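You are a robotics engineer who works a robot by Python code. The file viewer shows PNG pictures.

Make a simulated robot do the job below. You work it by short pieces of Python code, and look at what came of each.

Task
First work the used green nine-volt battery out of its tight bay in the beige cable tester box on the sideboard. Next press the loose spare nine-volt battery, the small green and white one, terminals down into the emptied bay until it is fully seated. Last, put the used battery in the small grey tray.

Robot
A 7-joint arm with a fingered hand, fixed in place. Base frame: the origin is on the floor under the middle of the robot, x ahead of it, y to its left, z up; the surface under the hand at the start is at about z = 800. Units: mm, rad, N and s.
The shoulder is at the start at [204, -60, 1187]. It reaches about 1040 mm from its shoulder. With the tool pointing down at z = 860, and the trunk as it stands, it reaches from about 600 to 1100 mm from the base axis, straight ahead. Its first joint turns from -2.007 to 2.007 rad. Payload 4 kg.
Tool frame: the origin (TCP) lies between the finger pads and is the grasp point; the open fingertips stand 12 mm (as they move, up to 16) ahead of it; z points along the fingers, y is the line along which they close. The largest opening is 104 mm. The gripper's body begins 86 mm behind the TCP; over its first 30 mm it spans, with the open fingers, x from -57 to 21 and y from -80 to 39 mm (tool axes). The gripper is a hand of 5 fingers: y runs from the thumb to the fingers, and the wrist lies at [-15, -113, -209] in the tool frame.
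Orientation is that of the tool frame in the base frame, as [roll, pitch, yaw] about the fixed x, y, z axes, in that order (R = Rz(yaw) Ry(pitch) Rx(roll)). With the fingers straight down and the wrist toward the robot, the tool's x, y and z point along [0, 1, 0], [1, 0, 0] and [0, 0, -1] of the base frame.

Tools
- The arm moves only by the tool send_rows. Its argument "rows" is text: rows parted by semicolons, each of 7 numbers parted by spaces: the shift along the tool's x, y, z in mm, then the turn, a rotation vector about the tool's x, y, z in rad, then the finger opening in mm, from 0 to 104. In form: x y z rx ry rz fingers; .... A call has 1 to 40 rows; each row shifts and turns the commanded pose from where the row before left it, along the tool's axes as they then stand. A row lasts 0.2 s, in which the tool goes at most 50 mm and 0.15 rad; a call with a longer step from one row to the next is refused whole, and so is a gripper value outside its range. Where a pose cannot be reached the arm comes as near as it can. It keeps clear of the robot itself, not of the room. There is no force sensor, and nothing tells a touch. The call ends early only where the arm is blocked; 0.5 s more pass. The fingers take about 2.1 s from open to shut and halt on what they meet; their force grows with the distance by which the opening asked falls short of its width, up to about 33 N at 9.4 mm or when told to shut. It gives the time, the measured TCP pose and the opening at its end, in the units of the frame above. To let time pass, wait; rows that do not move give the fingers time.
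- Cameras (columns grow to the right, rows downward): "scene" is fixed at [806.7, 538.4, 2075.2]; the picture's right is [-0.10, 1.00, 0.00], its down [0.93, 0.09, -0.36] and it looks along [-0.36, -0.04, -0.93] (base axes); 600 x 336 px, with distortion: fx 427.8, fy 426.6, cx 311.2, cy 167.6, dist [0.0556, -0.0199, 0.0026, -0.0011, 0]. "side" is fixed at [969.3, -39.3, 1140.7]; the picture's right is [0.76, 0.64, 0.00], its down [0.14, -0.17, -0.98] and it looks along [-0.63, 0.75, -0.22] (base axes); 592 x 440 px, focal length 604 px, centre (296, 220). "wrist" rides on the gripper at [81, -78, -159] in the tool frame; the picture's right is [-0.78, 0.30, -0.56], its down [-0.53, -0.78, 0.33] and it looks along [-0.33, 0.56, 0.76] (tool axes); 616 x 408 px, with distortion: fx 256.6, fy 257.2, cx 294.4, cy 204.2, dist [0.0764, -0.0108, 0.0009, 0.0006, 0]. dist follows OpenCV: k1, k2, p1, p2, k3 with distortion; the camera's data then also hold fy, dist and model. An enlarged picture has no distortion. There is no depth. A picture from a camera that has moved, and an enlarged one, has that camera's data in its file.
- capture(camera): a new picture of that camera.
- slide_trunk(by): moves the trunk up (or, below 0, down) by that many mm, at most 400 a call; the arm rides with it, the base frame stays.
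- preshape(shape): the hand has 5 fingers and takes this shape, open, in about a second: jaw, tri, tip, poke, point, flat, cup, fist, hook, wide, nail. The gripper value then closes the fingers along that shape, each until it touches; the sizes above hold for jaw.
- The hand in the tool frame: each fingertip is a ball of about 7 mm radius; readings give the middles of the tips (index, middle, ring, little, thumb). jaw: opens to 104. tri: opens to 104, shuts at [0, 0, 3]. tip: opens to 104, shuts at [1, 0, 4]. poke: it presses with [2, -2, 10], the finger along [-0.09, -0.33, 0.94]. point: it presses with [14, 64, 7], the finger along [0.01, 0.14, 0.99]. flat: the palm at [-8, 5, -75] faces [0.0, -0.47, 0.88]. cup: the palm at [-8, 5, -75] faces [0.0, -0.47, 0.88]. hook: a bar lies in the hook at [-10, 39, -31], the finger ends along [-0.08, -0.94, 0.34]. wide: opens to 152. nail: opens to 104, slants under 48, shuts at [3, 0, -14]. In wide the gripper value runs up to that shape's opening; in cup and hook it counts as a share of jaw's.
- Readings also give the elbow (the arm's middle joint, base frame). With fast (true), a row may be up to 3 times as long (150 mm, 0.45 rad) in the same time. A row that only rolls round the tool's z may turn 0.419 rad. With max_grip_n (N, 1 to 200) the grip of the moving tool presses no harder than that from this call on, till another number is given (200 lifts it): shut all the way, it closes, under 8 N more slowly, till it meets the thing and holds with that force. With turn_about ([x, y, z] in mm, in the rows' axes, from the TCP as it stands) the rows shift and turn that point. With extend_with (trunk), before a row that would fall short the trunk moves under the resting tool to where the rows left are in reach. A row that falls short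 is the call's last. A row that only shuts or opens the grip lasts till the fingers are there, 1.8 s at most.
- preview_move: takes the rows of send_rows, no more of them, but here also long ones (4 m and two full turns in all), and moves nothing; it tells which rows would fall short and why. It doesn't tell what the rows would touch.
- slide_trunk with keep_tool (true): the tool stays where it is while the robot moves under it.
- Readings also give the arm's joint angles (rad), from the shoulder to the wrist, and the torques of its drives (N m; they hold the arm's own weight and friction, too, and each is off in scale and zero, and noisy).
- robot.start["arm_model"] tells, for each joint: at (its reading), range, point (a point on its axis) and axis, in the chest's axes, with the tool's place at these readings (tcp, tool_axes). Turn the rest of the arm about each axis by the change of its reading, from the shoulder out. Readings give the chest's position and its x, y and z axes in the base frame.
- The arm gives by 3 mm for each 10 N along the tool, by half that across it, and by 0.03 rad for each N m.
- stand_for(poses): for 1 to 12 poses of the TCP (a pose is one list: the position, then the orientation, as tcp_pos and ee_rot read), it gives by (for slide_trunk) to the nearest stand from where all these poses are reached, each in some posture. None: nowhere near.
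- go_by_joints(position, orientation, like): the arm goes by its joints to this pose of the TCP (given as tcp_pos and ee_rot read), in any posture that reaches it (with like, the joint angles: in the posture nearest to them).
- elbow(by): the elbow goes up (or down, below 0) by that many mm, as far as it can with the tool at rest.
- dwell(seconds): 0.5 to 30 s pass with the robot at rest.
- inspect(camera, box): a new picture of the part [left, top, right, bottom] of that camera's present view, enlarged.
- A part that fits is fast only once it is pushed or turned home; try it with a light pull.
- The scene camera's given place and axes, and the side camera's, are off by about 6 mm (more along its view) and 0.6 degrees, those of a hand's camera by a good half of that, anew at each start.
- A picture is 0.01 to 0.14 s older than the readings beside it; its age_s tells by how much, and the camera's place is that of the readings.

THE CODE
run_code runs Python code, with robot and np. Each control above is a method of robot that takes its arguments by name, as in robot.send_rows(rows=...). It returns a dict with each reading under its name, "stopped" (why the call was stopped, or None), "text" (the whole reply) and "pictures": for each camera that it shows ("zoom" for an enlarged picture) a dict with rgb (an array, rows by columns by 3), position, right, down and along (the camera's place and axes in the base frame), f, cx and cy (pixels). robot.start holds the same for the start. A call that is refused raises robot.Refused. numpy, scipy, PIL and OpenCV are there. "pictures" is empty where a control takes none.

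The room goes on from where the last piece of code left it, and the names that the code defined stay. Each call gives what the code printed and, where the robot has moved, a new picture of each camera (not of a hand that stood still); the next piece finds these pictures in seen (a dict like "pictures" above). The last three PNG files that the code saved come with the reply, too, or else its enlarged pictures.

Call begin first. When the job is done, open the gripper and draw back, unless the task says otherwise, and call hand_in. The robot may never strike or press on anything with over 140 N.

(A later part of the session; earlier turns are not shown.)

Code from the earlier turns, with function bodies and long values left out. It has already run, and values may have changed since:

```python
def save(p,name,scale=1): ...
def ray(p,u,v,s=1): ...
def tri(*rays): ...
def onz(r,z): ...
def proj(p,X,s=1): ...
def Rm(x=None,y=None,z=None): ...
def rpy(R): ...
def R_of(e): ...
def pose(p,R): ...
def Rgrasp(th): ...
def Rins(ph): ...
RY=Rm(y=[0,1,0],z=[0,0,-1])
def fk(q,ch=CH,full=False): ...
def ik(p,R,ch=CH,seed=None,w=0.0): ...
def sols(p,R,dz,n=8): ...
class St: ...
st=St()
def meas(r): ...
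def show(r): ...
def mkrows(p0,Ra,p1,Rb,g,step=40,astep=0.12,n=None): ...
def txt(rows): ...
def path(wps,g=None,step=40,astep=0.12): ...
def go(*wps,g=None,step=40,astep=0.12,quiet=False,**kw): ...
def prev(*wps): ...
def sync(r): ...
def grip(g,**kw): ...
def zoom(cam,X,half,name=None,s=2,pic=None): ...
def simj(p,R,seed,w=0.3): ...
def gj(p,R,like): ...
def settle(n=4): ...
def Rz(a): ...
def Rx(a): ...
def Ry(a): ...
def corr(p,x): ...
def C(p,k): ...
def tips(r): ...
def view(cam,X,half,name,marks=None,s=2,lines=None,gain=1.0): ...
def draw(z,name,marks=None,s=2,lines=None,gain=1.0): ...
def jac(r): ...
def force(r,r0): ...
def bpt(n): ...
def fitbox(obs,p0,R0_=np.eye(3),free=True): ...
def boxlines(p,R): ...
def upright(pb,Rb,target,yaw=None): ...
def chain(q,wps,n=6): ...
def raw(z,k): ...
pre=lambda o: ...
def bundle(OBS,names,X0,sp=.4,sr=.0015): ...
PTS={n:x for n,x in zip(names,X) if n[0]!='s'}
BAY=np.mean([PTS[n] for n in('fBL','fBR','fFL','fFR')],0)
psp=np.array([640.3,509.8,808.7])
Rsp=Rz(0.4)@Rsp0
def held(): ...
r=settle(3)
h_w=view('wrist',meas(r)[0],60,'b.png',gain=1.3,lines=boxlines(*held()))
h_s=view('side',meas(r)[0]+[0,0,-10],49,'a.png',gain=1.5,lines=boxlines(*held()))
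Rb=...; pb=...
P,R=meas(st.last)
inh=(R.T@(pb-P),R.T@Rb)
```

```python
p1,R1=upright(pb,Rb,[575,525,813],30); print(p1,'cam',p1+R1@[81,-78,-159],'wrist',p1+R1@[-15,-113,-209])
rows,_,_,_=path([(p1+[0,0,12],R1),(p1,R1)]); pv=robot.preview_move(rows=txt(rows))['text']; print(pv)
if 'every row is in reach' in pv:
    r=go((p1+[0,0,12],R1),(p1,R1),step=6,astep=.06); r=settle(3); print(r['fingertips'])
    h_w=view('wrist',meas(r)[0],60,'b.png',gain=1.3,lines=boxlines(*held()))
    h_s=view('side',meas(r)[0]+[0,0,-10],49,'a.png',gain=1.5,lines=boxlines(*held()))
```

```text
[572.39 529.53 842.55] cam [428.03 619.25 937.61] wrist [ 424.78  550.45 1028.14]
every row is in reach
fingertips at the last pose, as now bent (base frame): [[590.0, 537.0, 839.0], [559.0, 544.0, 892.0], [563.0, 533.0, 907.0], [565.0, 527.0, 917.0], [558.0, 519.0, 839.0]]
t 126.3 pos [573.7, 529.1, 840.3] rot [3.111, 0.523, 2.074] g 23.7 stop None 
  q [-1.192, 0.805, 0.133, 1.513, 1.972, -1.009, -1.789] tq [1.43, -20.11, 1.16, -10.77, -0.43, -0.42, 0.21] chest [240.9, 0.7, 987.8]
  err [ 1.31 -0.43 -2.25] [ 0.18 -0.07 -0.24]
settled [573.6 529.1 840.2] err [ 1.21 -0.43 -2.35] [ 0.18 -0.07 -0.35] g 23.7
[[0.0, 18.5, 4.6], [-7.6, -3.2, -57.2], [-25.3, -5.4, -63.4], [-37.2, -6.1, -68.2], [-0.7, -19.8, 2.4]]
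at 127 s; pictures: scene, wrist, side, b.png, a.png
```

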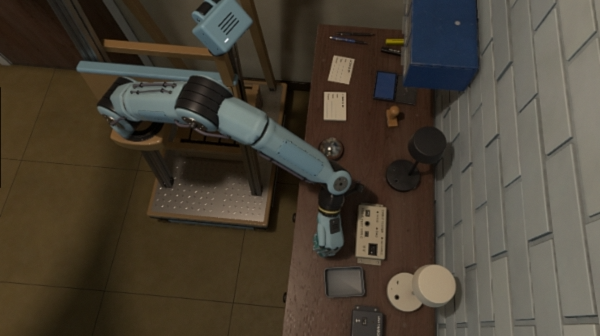

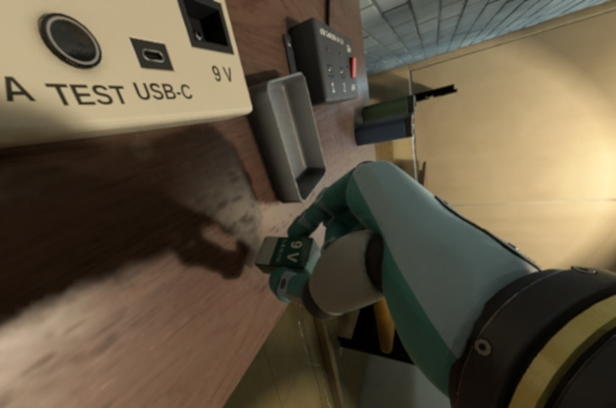

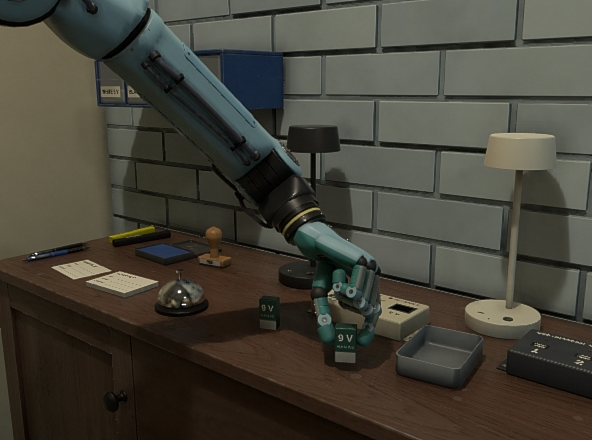

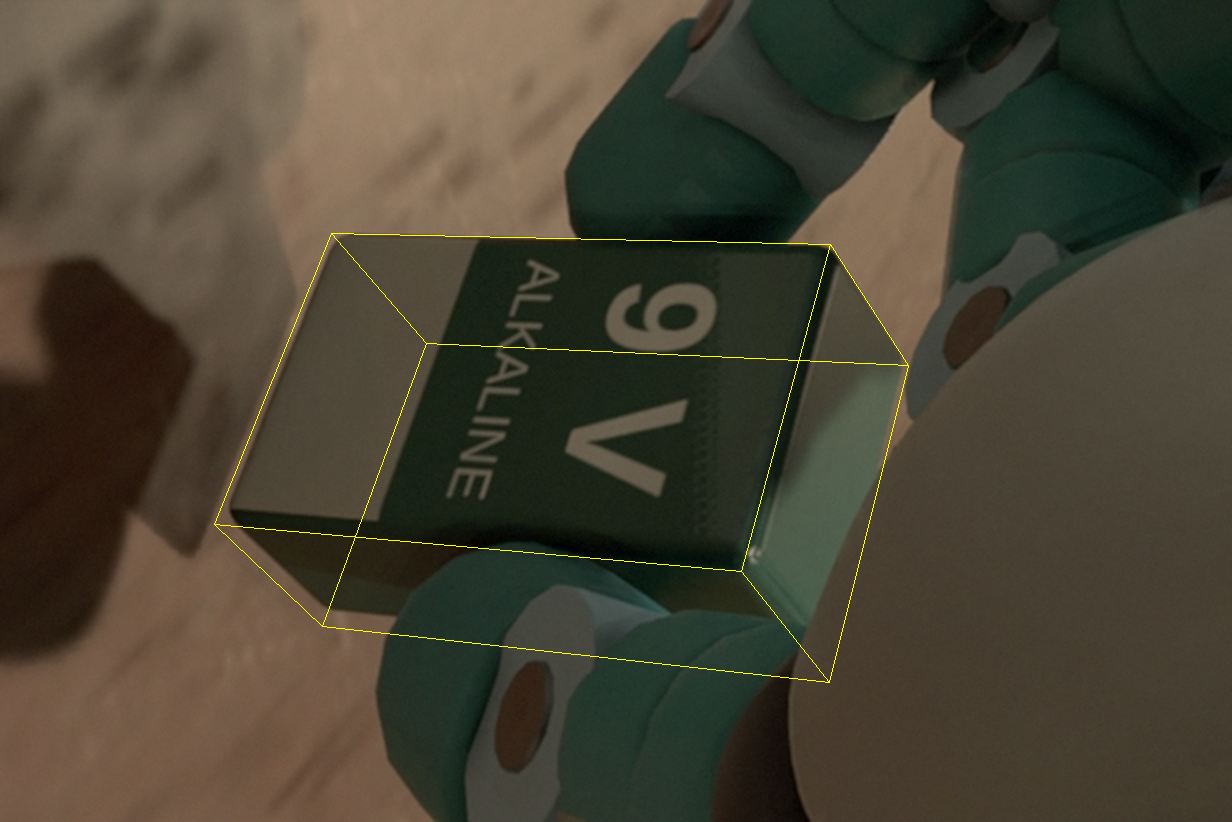

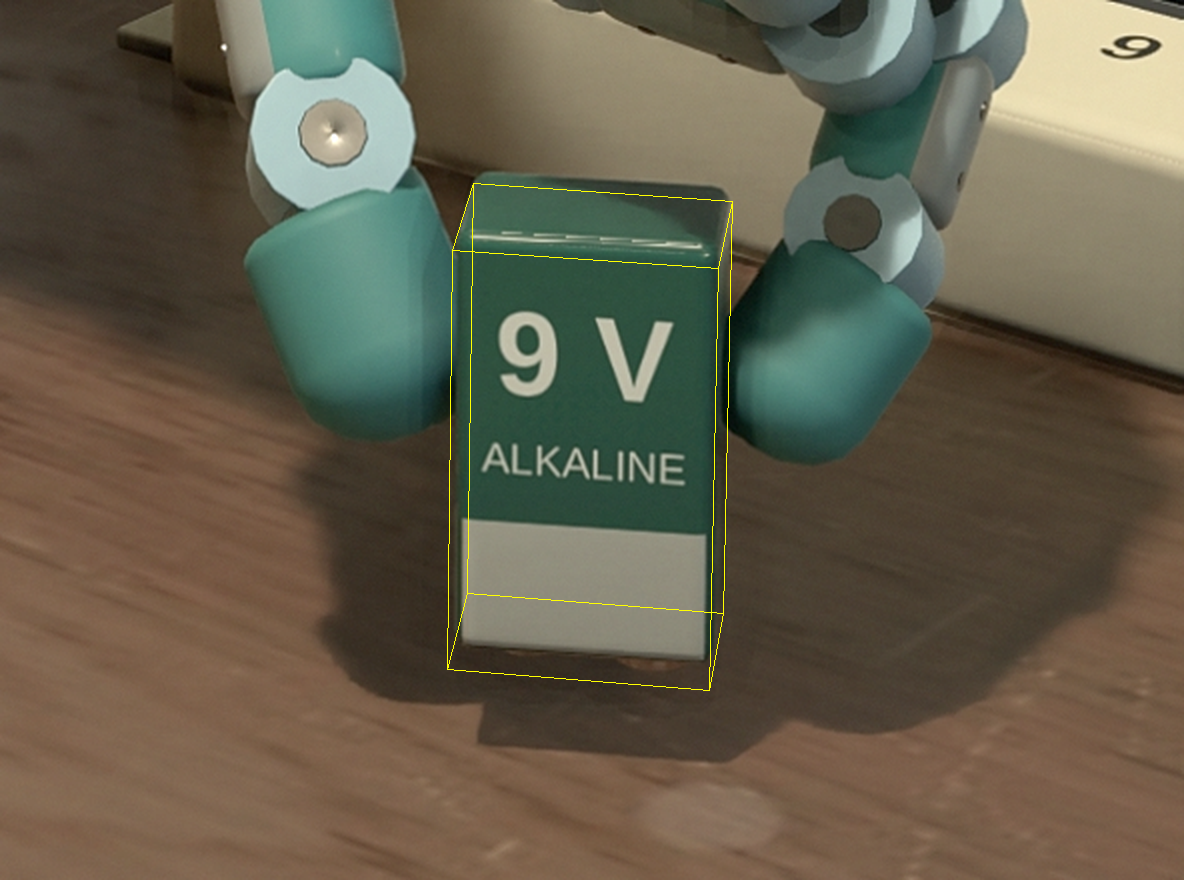

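```python
Hb=44.6;Wb=26.0;Tb=17.2
pb,Rb=fitbox([(h_s,dict(tFL=(456,240),tFR=(716,256),tBL=(478,174),tBR=(726,188),bFL=(459,645),bFR=(708,662),wFL=(463,519),wFR=(706,535))),
 (h_w,dict(bBR=(338,237),bBL=(231,511),wBR=(480,240),wBL=(380,520),tBR=(832,249),tBL=(750,555),bFL=(330,609)))],*held())
P,R=meas(st.last); inh=(R.T@(pb-P),R.T@Rb)
p1,R1=upright(pb,Rb,[576,525,808.5],30); print(p1,st.p)
r=go((p1,R1),step=3,astep=.03); base=settle(2); print(held()[0],held()[1][:,2])
for i in range(8):
    r=go((st.p+[0,0,-1],None),quiet=True); P,R=meas(r); F=force(r,base); print(st.p[2].round(1),P,F,held()[0][2].round(1))
    if F[2]<-3 or held()[0][2]<803.6: break
h_s=view('side',[575,525,826],49,'a.png',gain=1.5)
h_w=view('wrist',meas(r)[0],60,'b.png',gain=1.3)
```

```text
pos [575.51 526.   812.11] axis [ 0.   -0.01  1.  ] tilt 0.8 yaw 30.1 rms 2.2 offs [-0.05  0.01  0.19  0.05 -0.01 -0.19]
[573.98 528.45 836.54] [572.39 529.53 842.55]
t 128.1 pos [573.5, 529.0, 836.9] rot [3.112, 0.532, 2.074] g 23.7 stop None 
  q [-1.194, 0.815, 0.131, 1.511, 1.963, -1.011, -1.785] tq [1.71, -20.31, 0.86, -10.77, -0.41, -0.65, 0.17] chest [240.9, 0.7, 987.8]
  err [-0.48  0.55  0.36] [0.23 0.04 0.15]
settled [573.6 528.9 836.9] err [-0.38  0.45  0.36] [ 0.25 -0.12  0.24] g 23.7
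[575.7  525.58 808.85] [-0. -0.  1.]
835.5 [575.2 528.  835.4] [ 0.24 -0.1   0.01] 807.3
834.5 [575.2 528.  835.1] [-0.63 -0.44  0.3 ] 807.0
833.5 [574.4 528.9 833. ] [-0.36 -0.25  0.7 ] 804.9
832.5 [574.1 528.9 833.2] [-0.   -0.12  0.43] 805.1
831.5 [574.3 529.7 833.5] [-0.07 -0.17 -1.13] 805.4
830.5 [574.2 529.8 833.3] [ 0.   -0.08 -2.77] 805.2
829.5 [574.2 529.7 833. ] [ 0.7   0.48 -3.5 ] 804.9
at 132 s; pictures: scene, wrist, side, a.png, b.png
```

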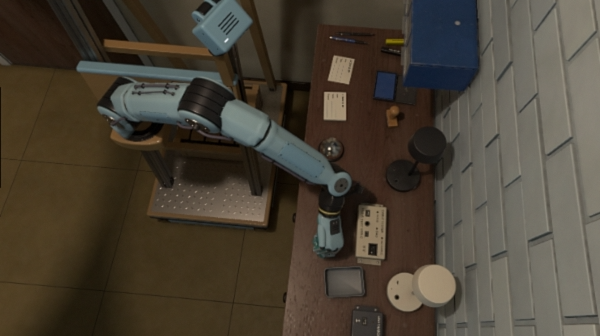

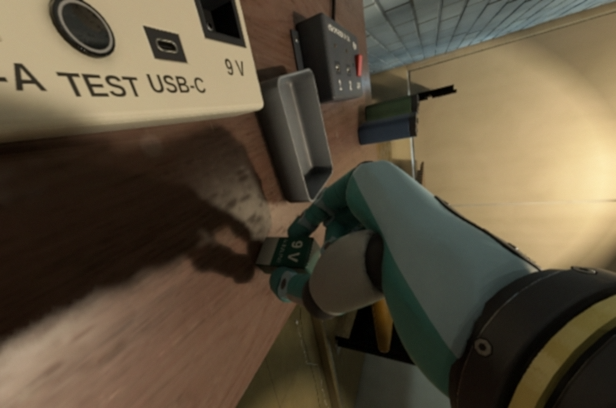

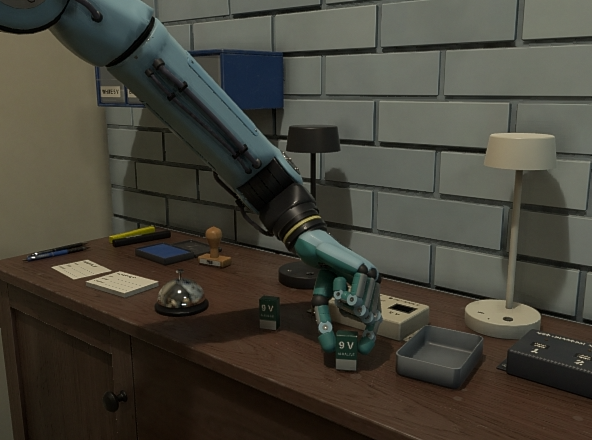

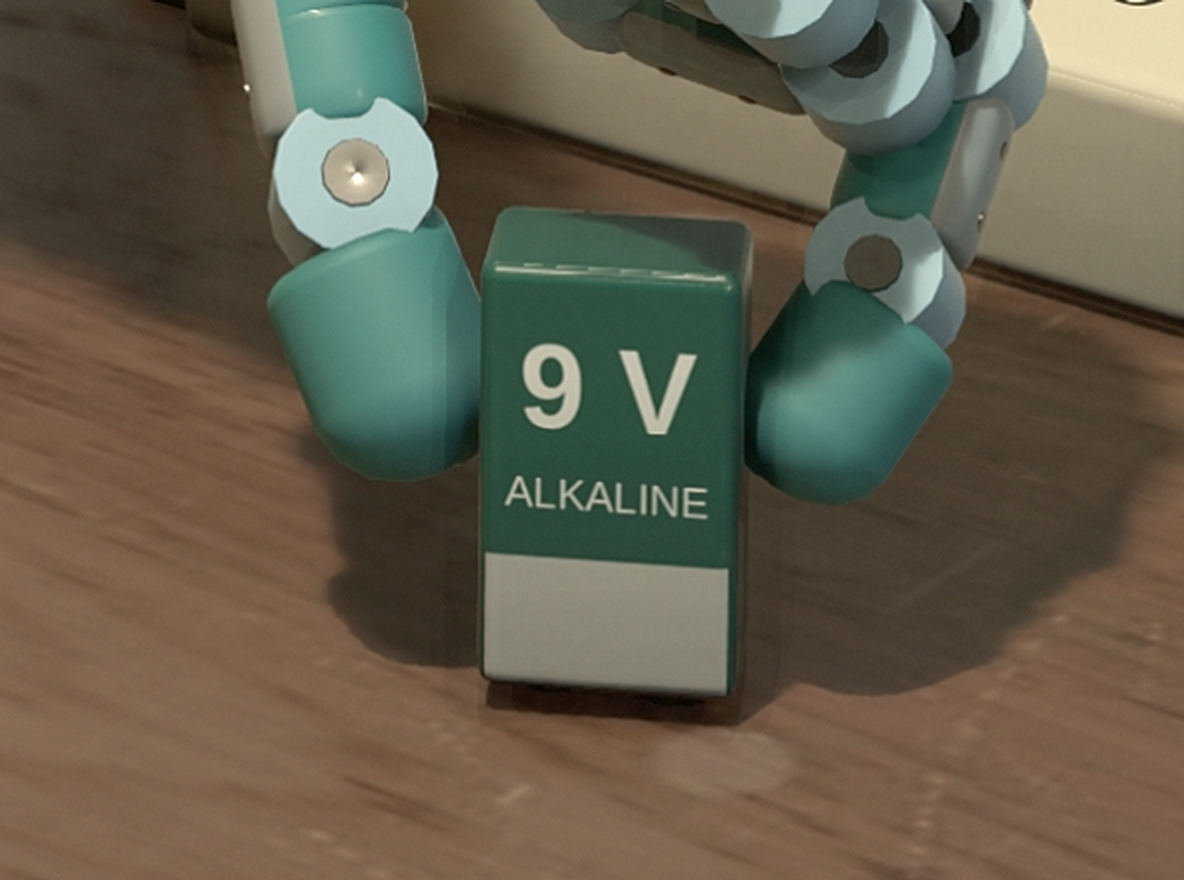

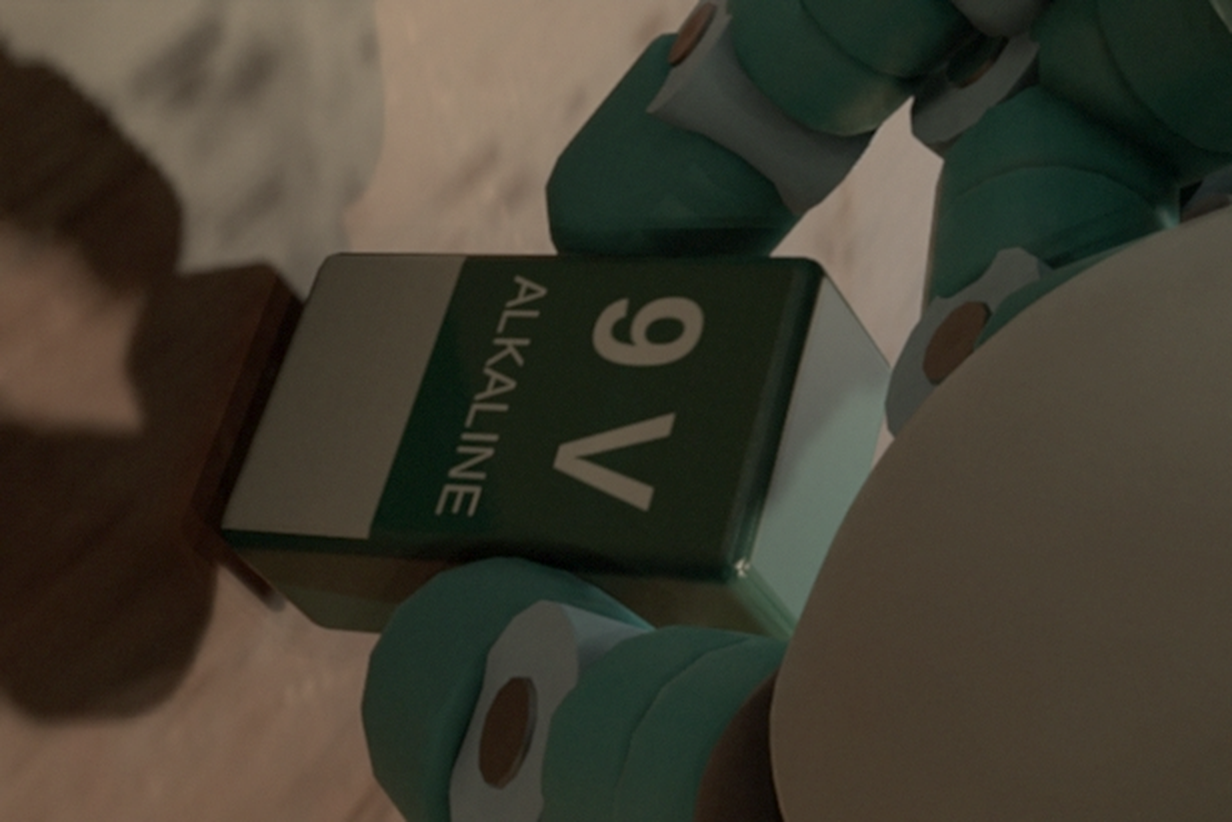

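```python
r=go((st.p+[0,0,2.5],None),quiet=True)
for g in (26,30,38,54): r=grip(g)
h_s=view('side',[575,525,826],49,'a.png',gain=1.5)
```

```text
grip 26 -> 25.5 [[0.0, 18.9, 3.7], [-8.2, -2.3, -58.0], [-24.6, -5.5, -65.0], [-37.4, -5.7, -70.2], [0.7, -20.4, 2.3]] [574.7, 529.3, 833.1] None
grip 30 -> 30.7 [[0.3, 22.6, 3.2], [-8.6, -4.1, -49.5], [-25.0, -4.7, -58.0], [-37.7, -7.0, -63.7], [0.6, -22.7, 2.3]] [575.1, 528.0, 831.2] None
grip 38 -> 38.7 [[0.7, 25.3, 4.1], [-9.1, -3.6, -48.2], [-25.7, -7.4, -56.4], [-37.2, -8.3, -62.0], [0.4, -27.3, 2.8]] [575.1, 528.0, 831.2] None
grip 54 -> 52.6 [[0.4, 33.5, 4.2], [-9.1, -3.6, -48.2], [-24.3, -7.1, -55.5], [-35.6, -8.6, -63.2], [-0.2, -34.9, 2.7]] [575.0, 528.0, 831.2] None
at 135 s; pictures: scene, wrist, side, a.png
```

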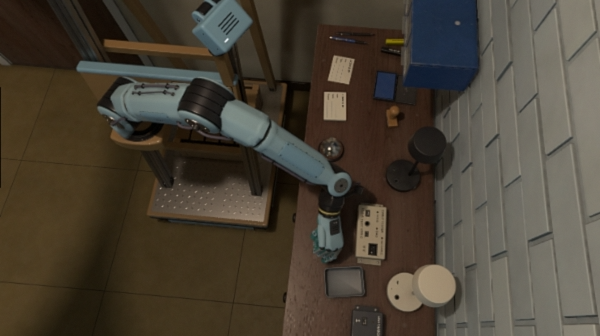

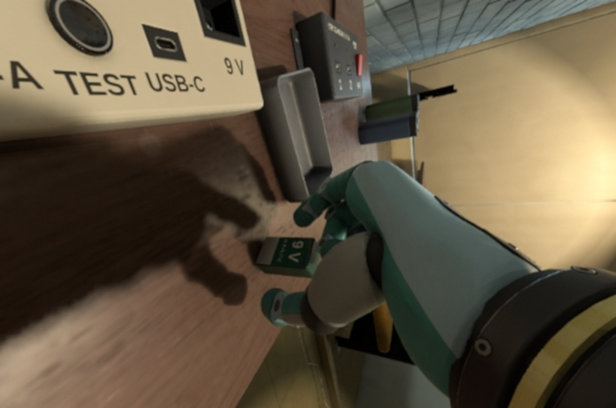

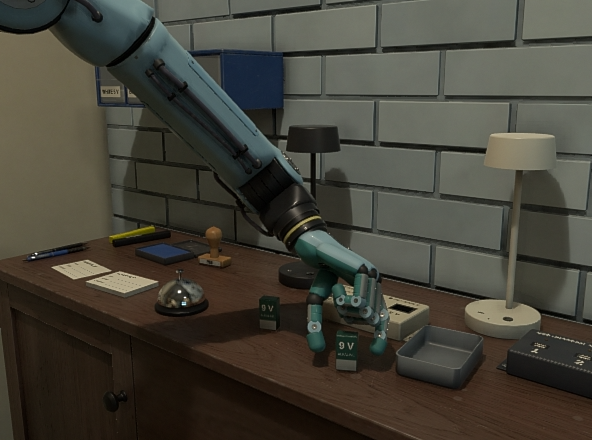

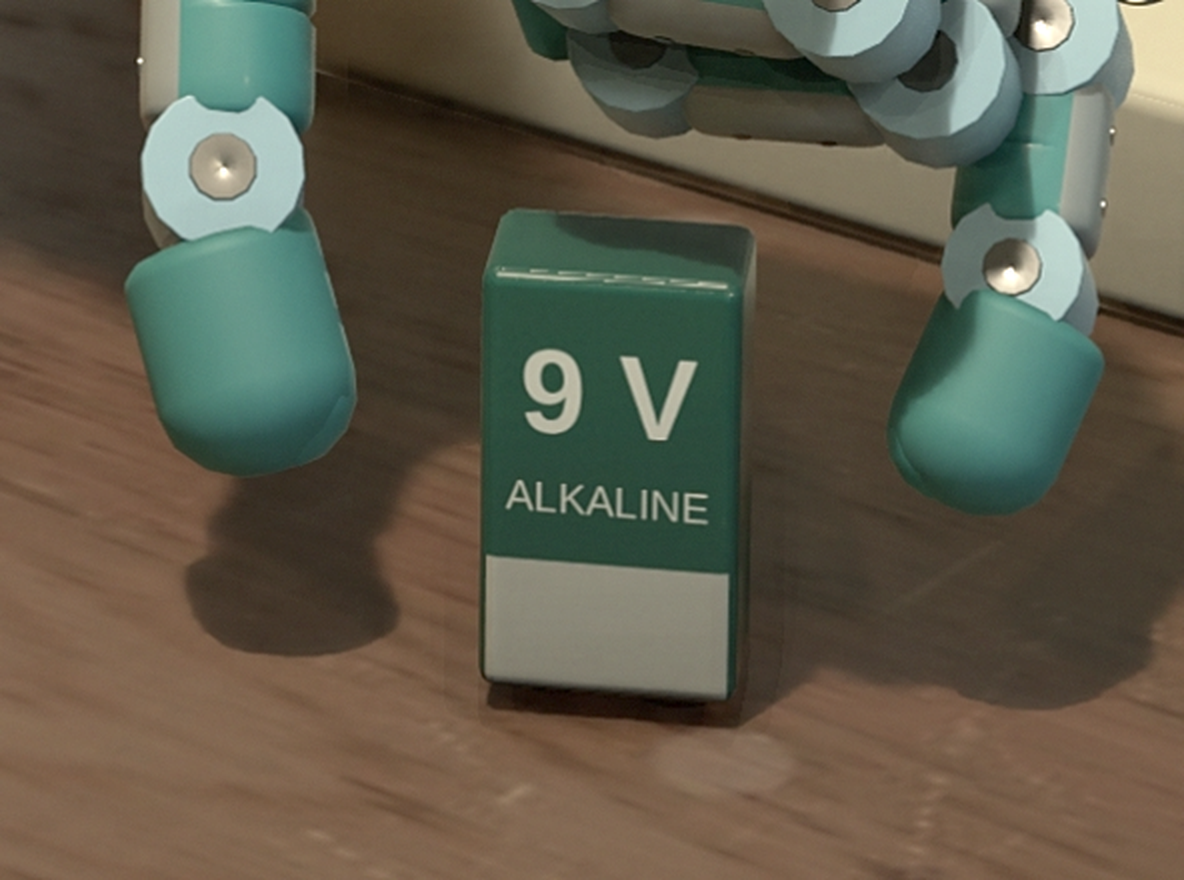

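```python
r=go((st.p+[0,0,60],None),step=10)
r=go(([560,480,960],Rz(20)@Rins(0)),([540,440,1000],Rz(-30)@RY))
qq=simj([540,460,1000],Rz(15)@RY,[-0.3,0.6,0.95,1.7,-0.3,0.6,-0.5])
t_s=view('side',[575,525,826],49,'a.png',gain=1.5)
t_c=view('scene',[575,525,826],50,'b.png',gain=1.3)
```

```text
t 137.1 pos [575.5, 529.4, 893.8] rot [3.109, 0.533, 2.074] g 52.7 stop None 
  q [-1.178, 0.742, 0.154, 1.485, 2.012, -1.065, -1.885] tq [1.89, -20.01, 1.51, -12.06, -0.33, -0.49, 0.12] chest [241.3, 0.2, 986.1]
  err [1.52 0.95 1.76] [ 0.25 -0.12  0.24]
t 139.9 pos [540.8, 439.4, 999.9] rot [3.139, 0.006, 2.616] g 52.7 stop None 
  q [-0.344, 0.305, 0.778, 1.944, 2.546, -0.372, -2.67] tq [2.03, -11.19, 3.57, -12.62, 0.21, 0.77, 0.1] chest [242.3, 0.2, 986.4]
  err [ 0.8 -0.6 -0.1] [-0.04 -0.37 -0.11]
goal [-0.09  0.65  1.16  1.73 -0.22  0.64 -0.68] 0.0002749497347906079
  tcp [ 542.08  437.92 1001.07] cam [ 431.73  410.86 1159.25] elb [ 377.83   17.26 1382.73]
  tcp [ 563.94  474.25 1019.91] cam [ 440.75  420.22 1160.73] elb [ 394.66   18.96 1376.21]
  tcp [ 566.35  508.37 1039.97] cam [ 443.64  424.15 1165.57] elb [ 411.42   19.51 1369.09]
  tcp [ 553.04  533.14 1055.16] cam [ 443.02  421.25 1170.49] elb [ 428.04   18.93 1361.42]
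  tcp [ 531.66  543.74 1061.05] cam [ 442.54  412.04 1173.47] elb [ 444.43   17.21 1353.18]
  tcp [ 511.84  538.74 1055.83] cam [ 445.27  398.79 1173.76] elb [ 460.53   14.39 1344.42]
  tcp [ 502.8   520.12 1040.84] cam [ 452.74  384.6  1171.43] elb [ 476.26   10.49 1335.14]
  tcp [ 511.24  492.18 1020.22] cam [ 465.06  372.29 1166.57] elb [ 491.56    5.53 1325.36]
  tcp [ 540.  460. 1000.] cam [ 481.95  363.69 1159.  ] elb [ 506.35   -0.44 1315.1 ]
at 140 s; pictures: scene, wrist, side, a.png, b.png
```

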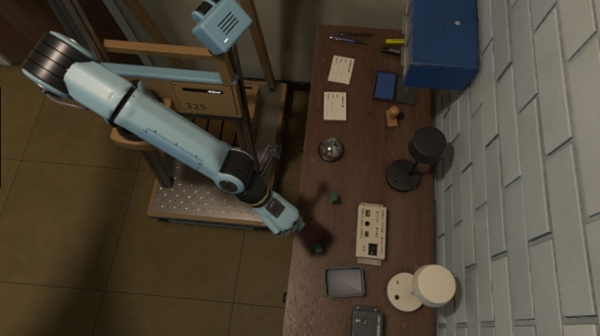

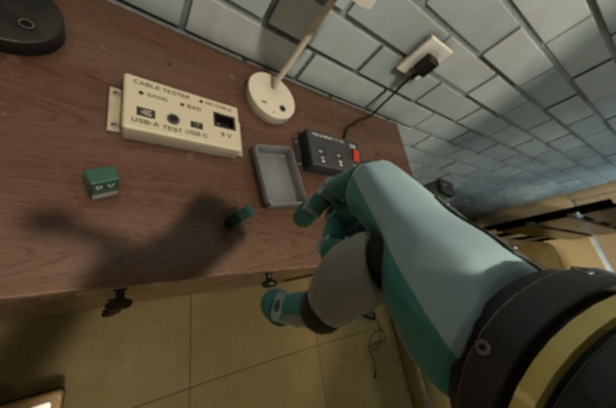

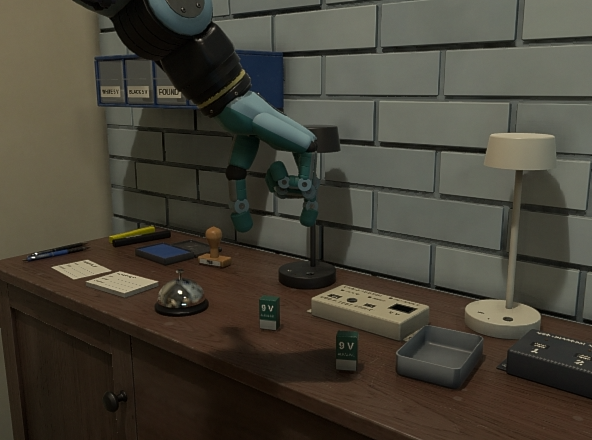

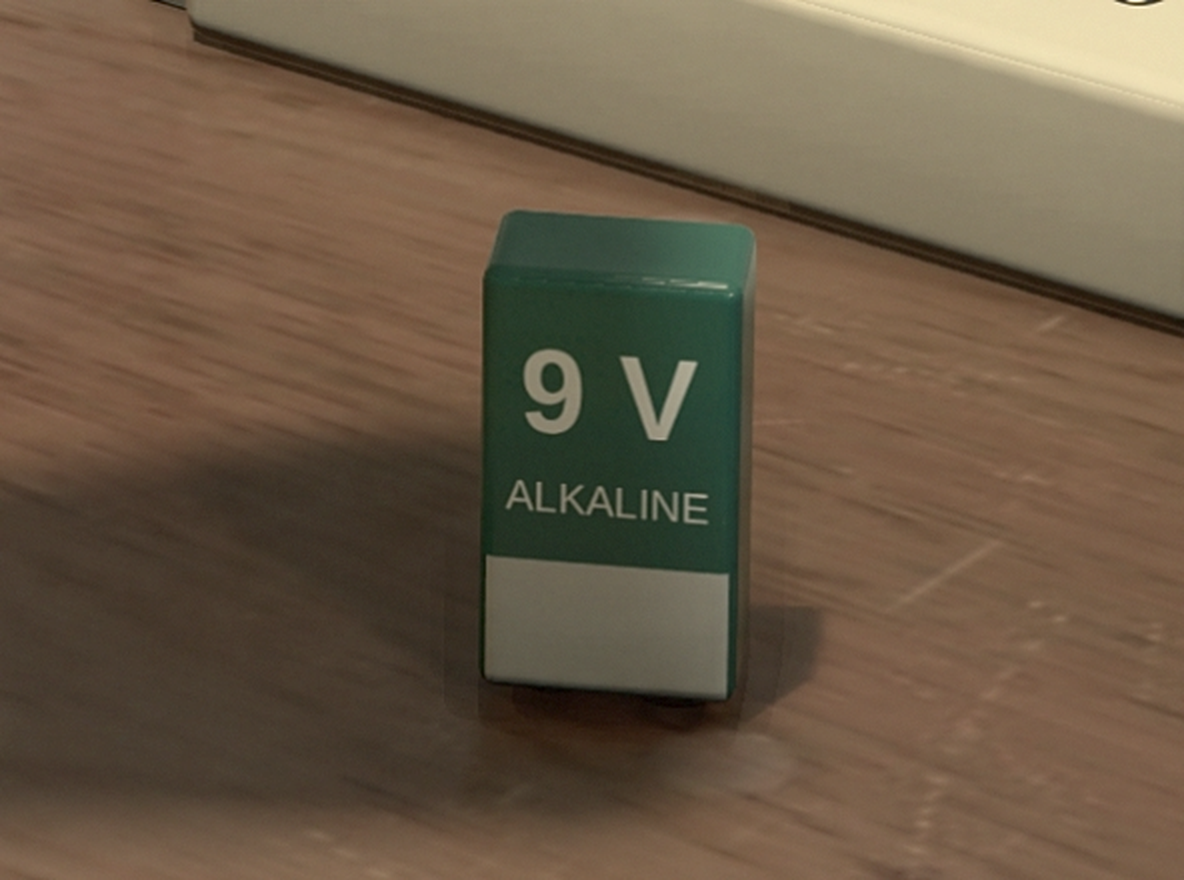

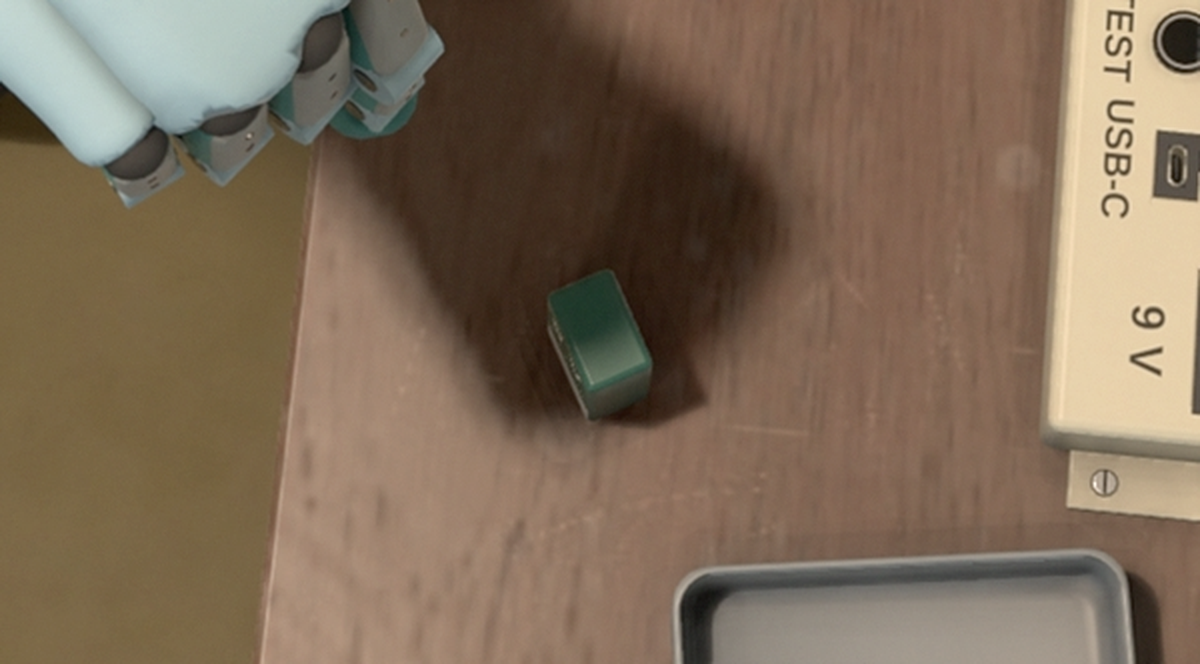

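```python
pb,Rb=fitbox([(t_s,dict(tFL=(485,274),tFR=(743,292),tBL=(509,210),tBR=(753,227),bFL=(482,682),bFR=(732,699),wFL=(486,555),wFR=(728,574))),
 (t_c,dict(tFL=(549,295),tBL=(610,269),tBR=(652,362),tFR=(589,391),bFR=(590,420)))],[576,526,804],Rz(30))
r=gj([540,460,1000],Rz(15)@RY,qq)
yw=np.degrees(np.arctan2(Rb[1,0],Rb[0,0])); top=pb+Rb[:,2]*Hb; print(top,yw)
RG=Rz(yw)@RY
prev((top+[0,0,30],RG),(top+[0,0,-10],RG),(top+[0,0,50],RG),(BAY+[0,0,70],RY),(BAY+[0,0,20],RY))
r=go((top+[0,0,60],RG),(top+[0,0,22],RG),step=25,g=46); r=settle(3)
g_w=view('wrist',top,60,'b.png',tips(r),gain=1.3,lines=boxlines(pb,Rb))
```

```text
pos [578.17 524.75 803.55] axis [-0.  0.  1.] tilt 0.1 yaw 29.5 rms 1.3 offs [ 0.04 -0.03 -0.   -0.04  0.03  0.  ]
t 144.2 pos [539.3, 460.4, 999.8] rot [3.14, -0.005, -2.882] g 52.7 stop None 
  q [-0.089, 0.642, 1.154, 1.726, -0.202, 0.641, -0.688] tq [1.88, -14.01, 7.88, -11.68, 0.42, -0.73, 0.1] chest [242.5, 0.2, 986.1]
[578.08 524.76 848.15] 29.533343149704542
every row is in reach
fingertips at the last pose, as now bent (base frame): [[564.0, 716.0, 847.0], [573.0, 678.0, 899.0], [589.0, 675.0, 906.0], [600.0, 674.0, 913.0], [564.0, 647.0, 848.0]]
t 146.1 pos [578.6, 525.3, 870.4] rot [-3.14, -0.006, -2.628] g 45.3 stop None 
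  q [-0.291, 1.004, 1.044, 1.478, -0.351, 0.714, -0.939] tq [2.15, -18.97, 9.38, -8.4, 0.48, -0.55, 0.03] chest [242.6, 0.4, 986.1]
  err [0.52 0.54 0.25] [-0.25  0.25 -0.11]
settled [578.7 525.  870.3] err [0.62 0.24 0.15] [-0.22  0.2  -0.11] g 45.3
at 147 s; pictures: scene, wrist, side, b.png
```

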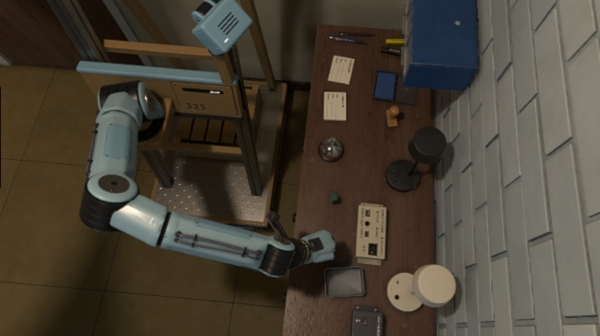

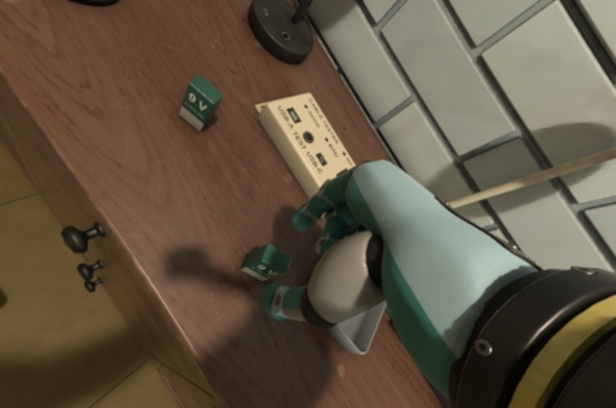

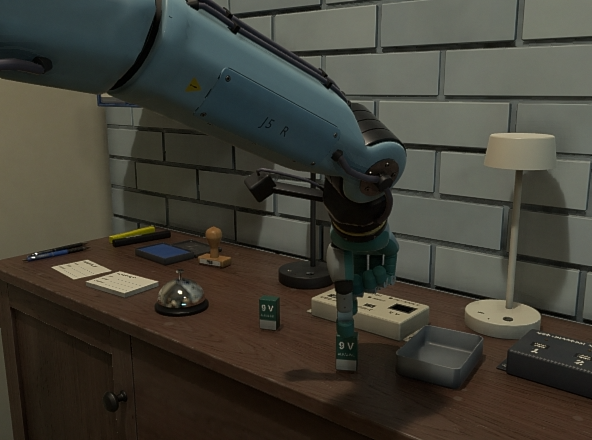

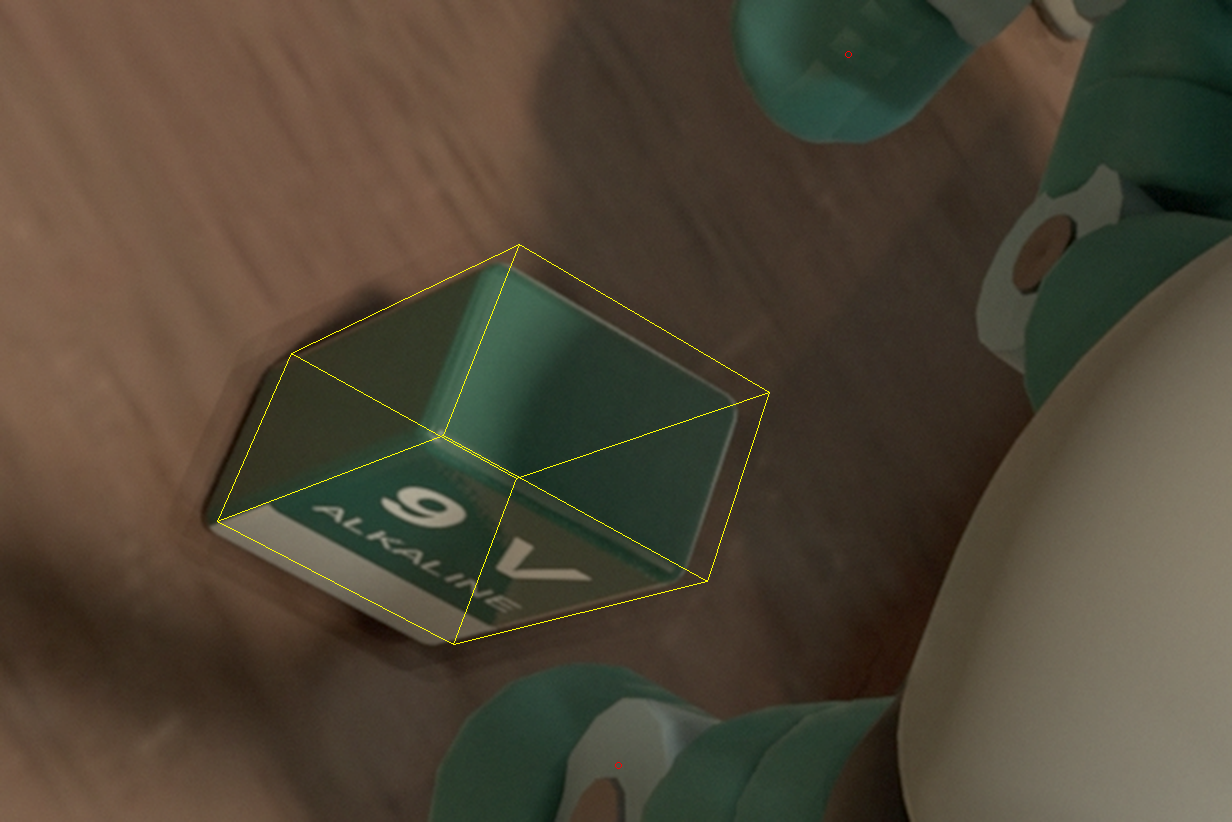

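```python
ow=dict(tBL=(497,263),tBR=(737,404),tFR=(682,579),tFL=(432,441),bFL=(207,524),bFR=(432,645),bBL=(272,368),wFL=(270,507),wFR=(498,628))
pw,Rw=fitbox([(g_w,ow)],pb,Rb)
tw=np.mean([onz(ray(g_w,*ow[n],2),top[2]-.4) for n in('tBL','tBR','tFR','tFL')],0); print(tw,top)
tgt=(0.7*tw+0.3*top); tgt[2]=top[2]-9.5
r=go((tgt+[0,0,10],RG),(tgt,RG),step=6); r=settle(2)
e=meas(r)[0]-tgt
if np.linalg.norm(e)>0.9: r=go((st.p-e*.7,RG)); r=settle(2)
r=grip(28); r=grip(21)
g_w=view('wrist',top,60,'a.png',tips(r),gain=1.3,lines=boxlines(pb,Rb))
r=grip(12); r=settle(2)
g_w=view('wrist',top,60,'b.png',tips(r),gain=1.3,lines=boxlines(pb,Rb))
g_s=view('side',top+[0,0,-15],49,'c.png',gain=1.5,lines=boxlines(pb,Rb))
```

```text
pos [577.93 524.06 800.33] axis [0.   0.02 1.  ] tilt 0.9 yaw 29.9 rms 1.5 offs [-0.  0.  0.]
[577.48 522.74 847.75] [578.08 524.76 848.15]
t 148.6 pos [576.5, 524.5, 837.8] rot [-3.14, -0.005, -2.628] g 45.3 stop None 
  q [-0.298, 1.038, 1.018, 1.504, -0.368, 0.658, -0.949] tq [2.68, -18.88, 9.45, -7.7, 0.54, -0.57, 0.04] chest [242.6, 0.3, 986.1]
  err [-1.16  1.16 -0.85] [-0.22  0.2  -0.11]
settled [576.8 522.1 838.1] err [-0.86 -1.24 -0.55] [-0.11  0.27 -0.11] g 45.3
t 149.7 pos [577.0, 523.7, 837.8] rot [-3.14, -0.006, -2.628] g 45.3 stop None 
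  q [-0.298, 1.04, 1.018, 1.499, -0.368, 0.663, -0.951] tq [1.51, -18.93, 8.86, -7.99, 0.55, -0.41, 0.15] chest [242.6, 0.4, 986.1]
  err [-1.26 -0.51 -1.23] [-0.25  0.25 -0.11]
settled [577.1 523.9 837.8] err [-1.16 -0.31 -1.23] [-0.22  0.2  -0.11] g 45.3
grip 28 -> 28.3 [[0.2, 20.9, 3.6], [-9.0, -4.1, -46.9], [-25.6, -7.3, -55.7], [-35.5, -8.4, -61.8], [0.5, -21.9, 3.0]] [577.1, 523.9, 837.8] None
grip 21 -> 20.2 [[1.0, 14.8, 2.7], [-9.4, -3.1, -52.0], [-25.1, -8.0, -59.8], [-36.6, -8.5, -65.3], [-0.7, -13.6, 2.8]] [577.1, 523.9, 837.6] None
grip 12 -> 15.7 [[2.5, 13.1, 3.2], [-9.1, -2.6, -58.3], [-24.3, -5.0, -64.9], [-36.7, -6.4, -70.4], [1.2, -12.8, 1.9]] [577.1, 523.9, 837.7] None
settled [577.  524.  837.9] err [-1.26 -0.21 -1.13] [-0.11  0.27 -0.11] g 15.9
at 154 s; pictures: scene, wrist, side, a.png, b.png, c.png
```

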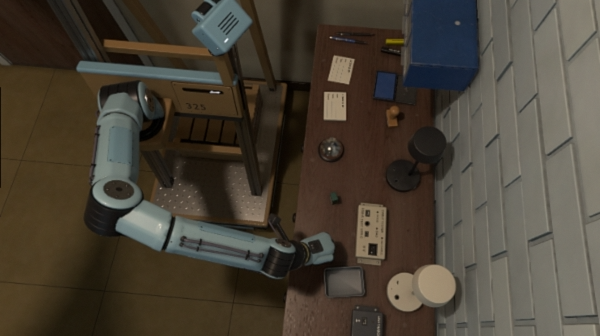

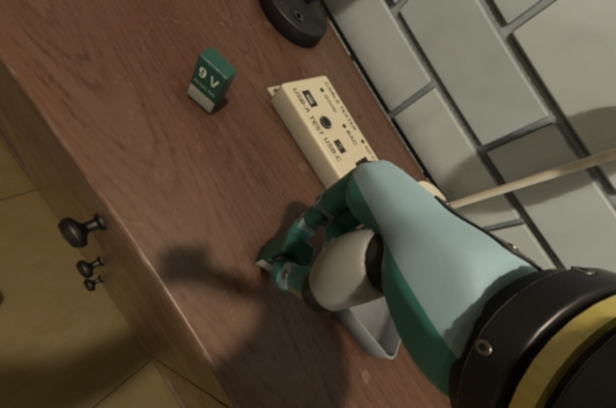

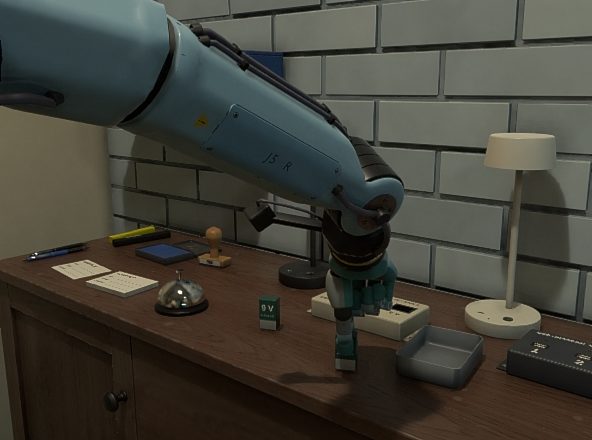

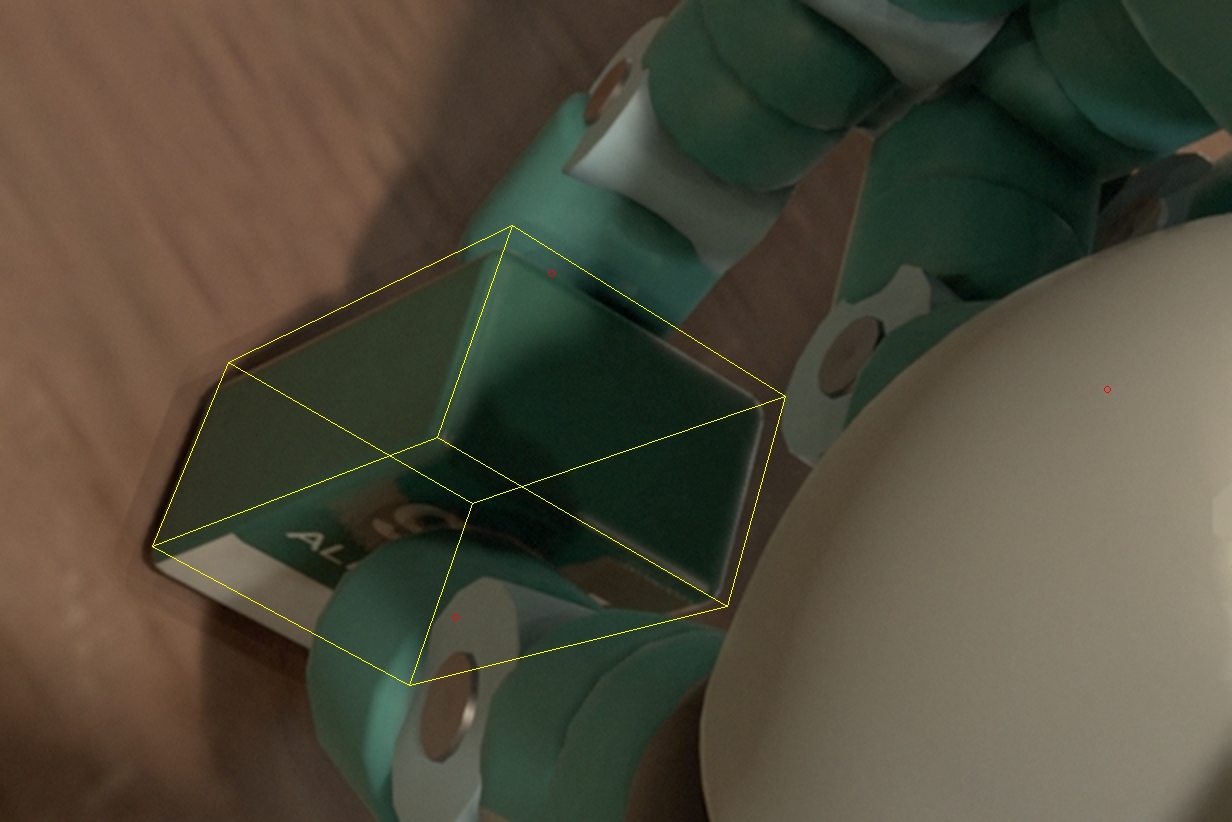

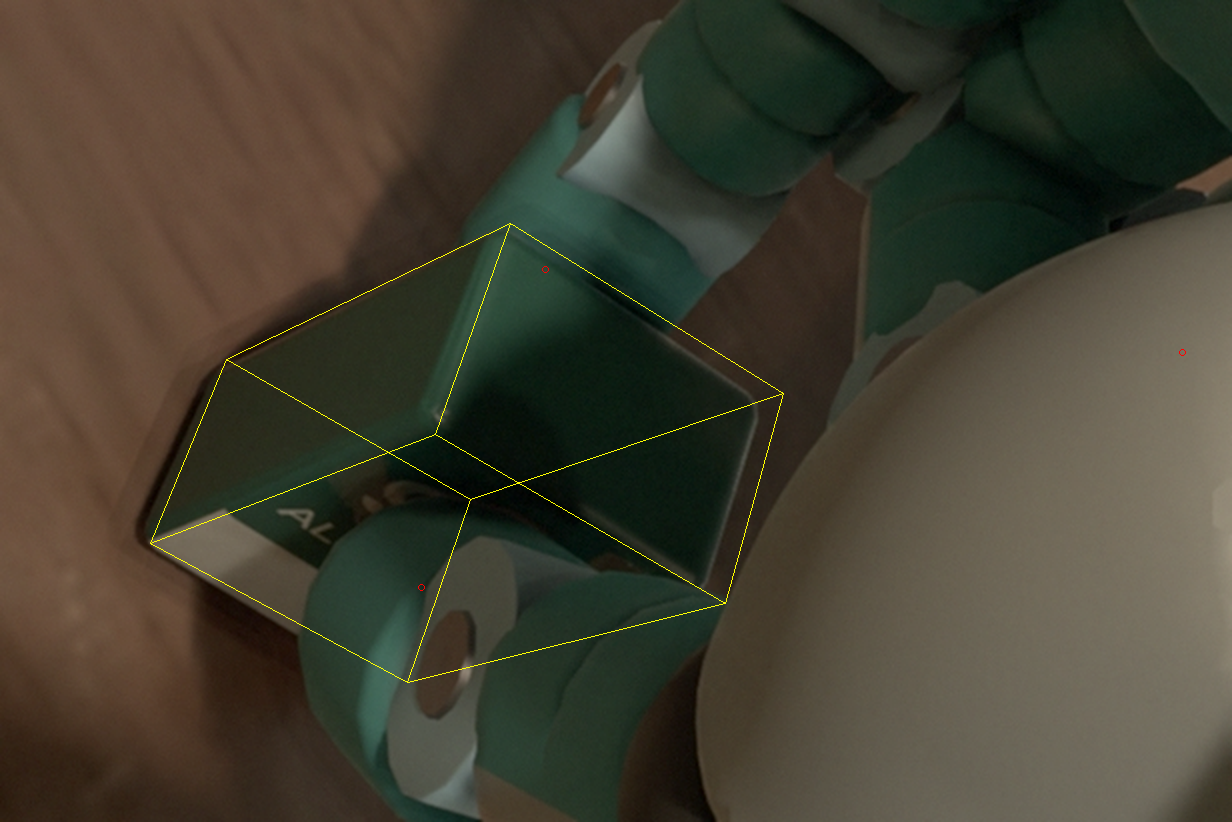

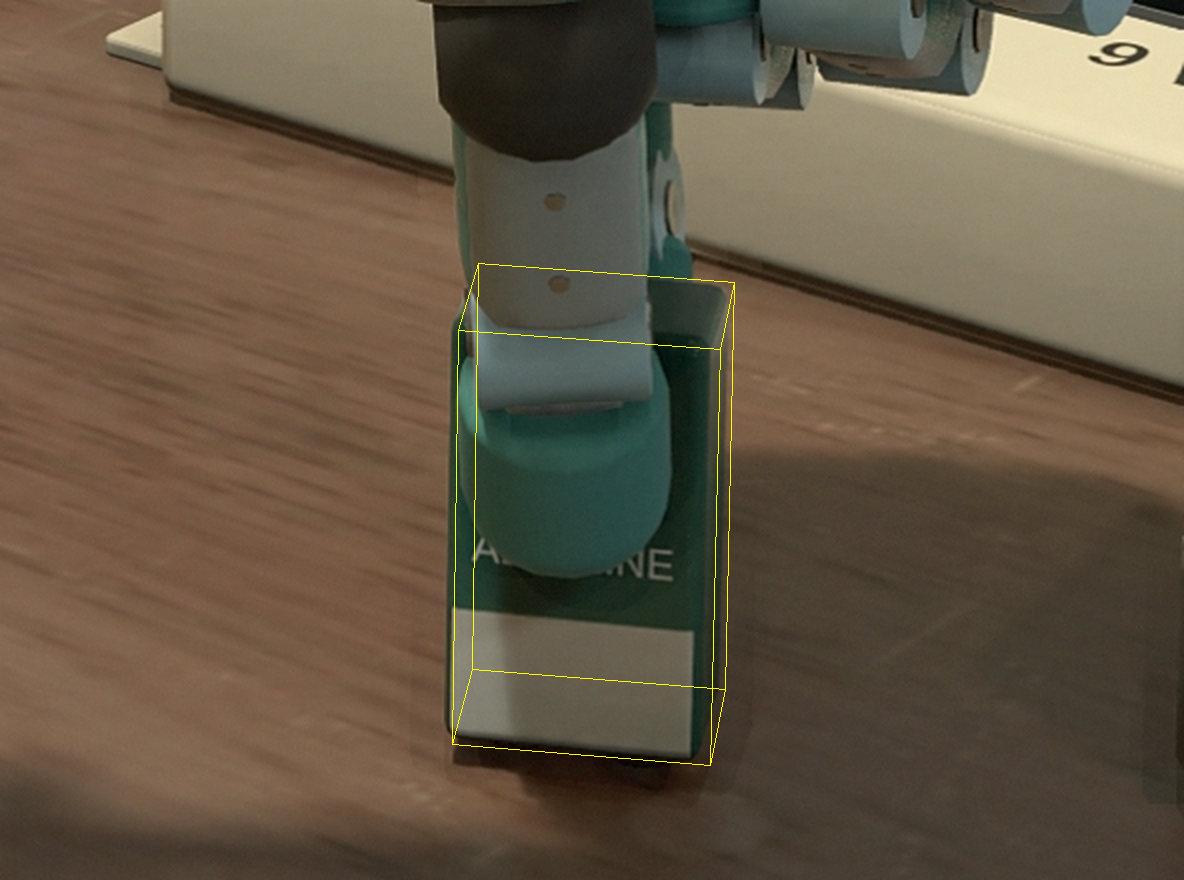

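```python
P,R=meas(st.last); inh=(R.T@(pb+[-1,0,.3]-P),R.T@Rz(-2)@Rb)
r=go((st.p+[0,0,20],None),step=5,quiet=True)
r=go((st.p+[0,0,30],None),([565,640,890],RY),(BAY+[0,0,50],RY),step=12,astep=.06); r=settle(3); print(r['fingertips'])
g_w=view('wrist',BAY+[0,0,25],60,'b.png',list(PTS.values()),gain=1.3,lines=boxlines(*held()))
g_s=view('side',BAY+[0,0,25],49,'a.png',list(PTS.values()),gain=1.5,lines=boxlines(*held()))
```

```text
t 159.5 pos [562.6, 681.2, 880.0] rot [-3.137, -0.001, -3.141] g 15.9 stop None 
  q [-0.775, 0.981, 0.634, 1.121, -0.347, 0.578, -0.325] tq [1.61, -22.04, 5.89, -12.48, 0.24, -0.99, 0.19] chest [242.5, 0.7, 986.1]
  err [-0.92 -0.85 -0.5 ] [-0.26  0.06  0.03]
settled [562.5 681.5 880. ] err [-1.02 -0.55 -0.5 ] [-0.15  0.06  0.03] g 15.9
[[1.4, 14.5, 2.9], [-9.1, -2.6, -58.3], [-24.3, -5.0, -64.9], [-36.5, -6.1, -70.7], [1.4, -13.3, 1.3]]
at 160 s; pictures: scene, wrist, side, b.png, a.png
```

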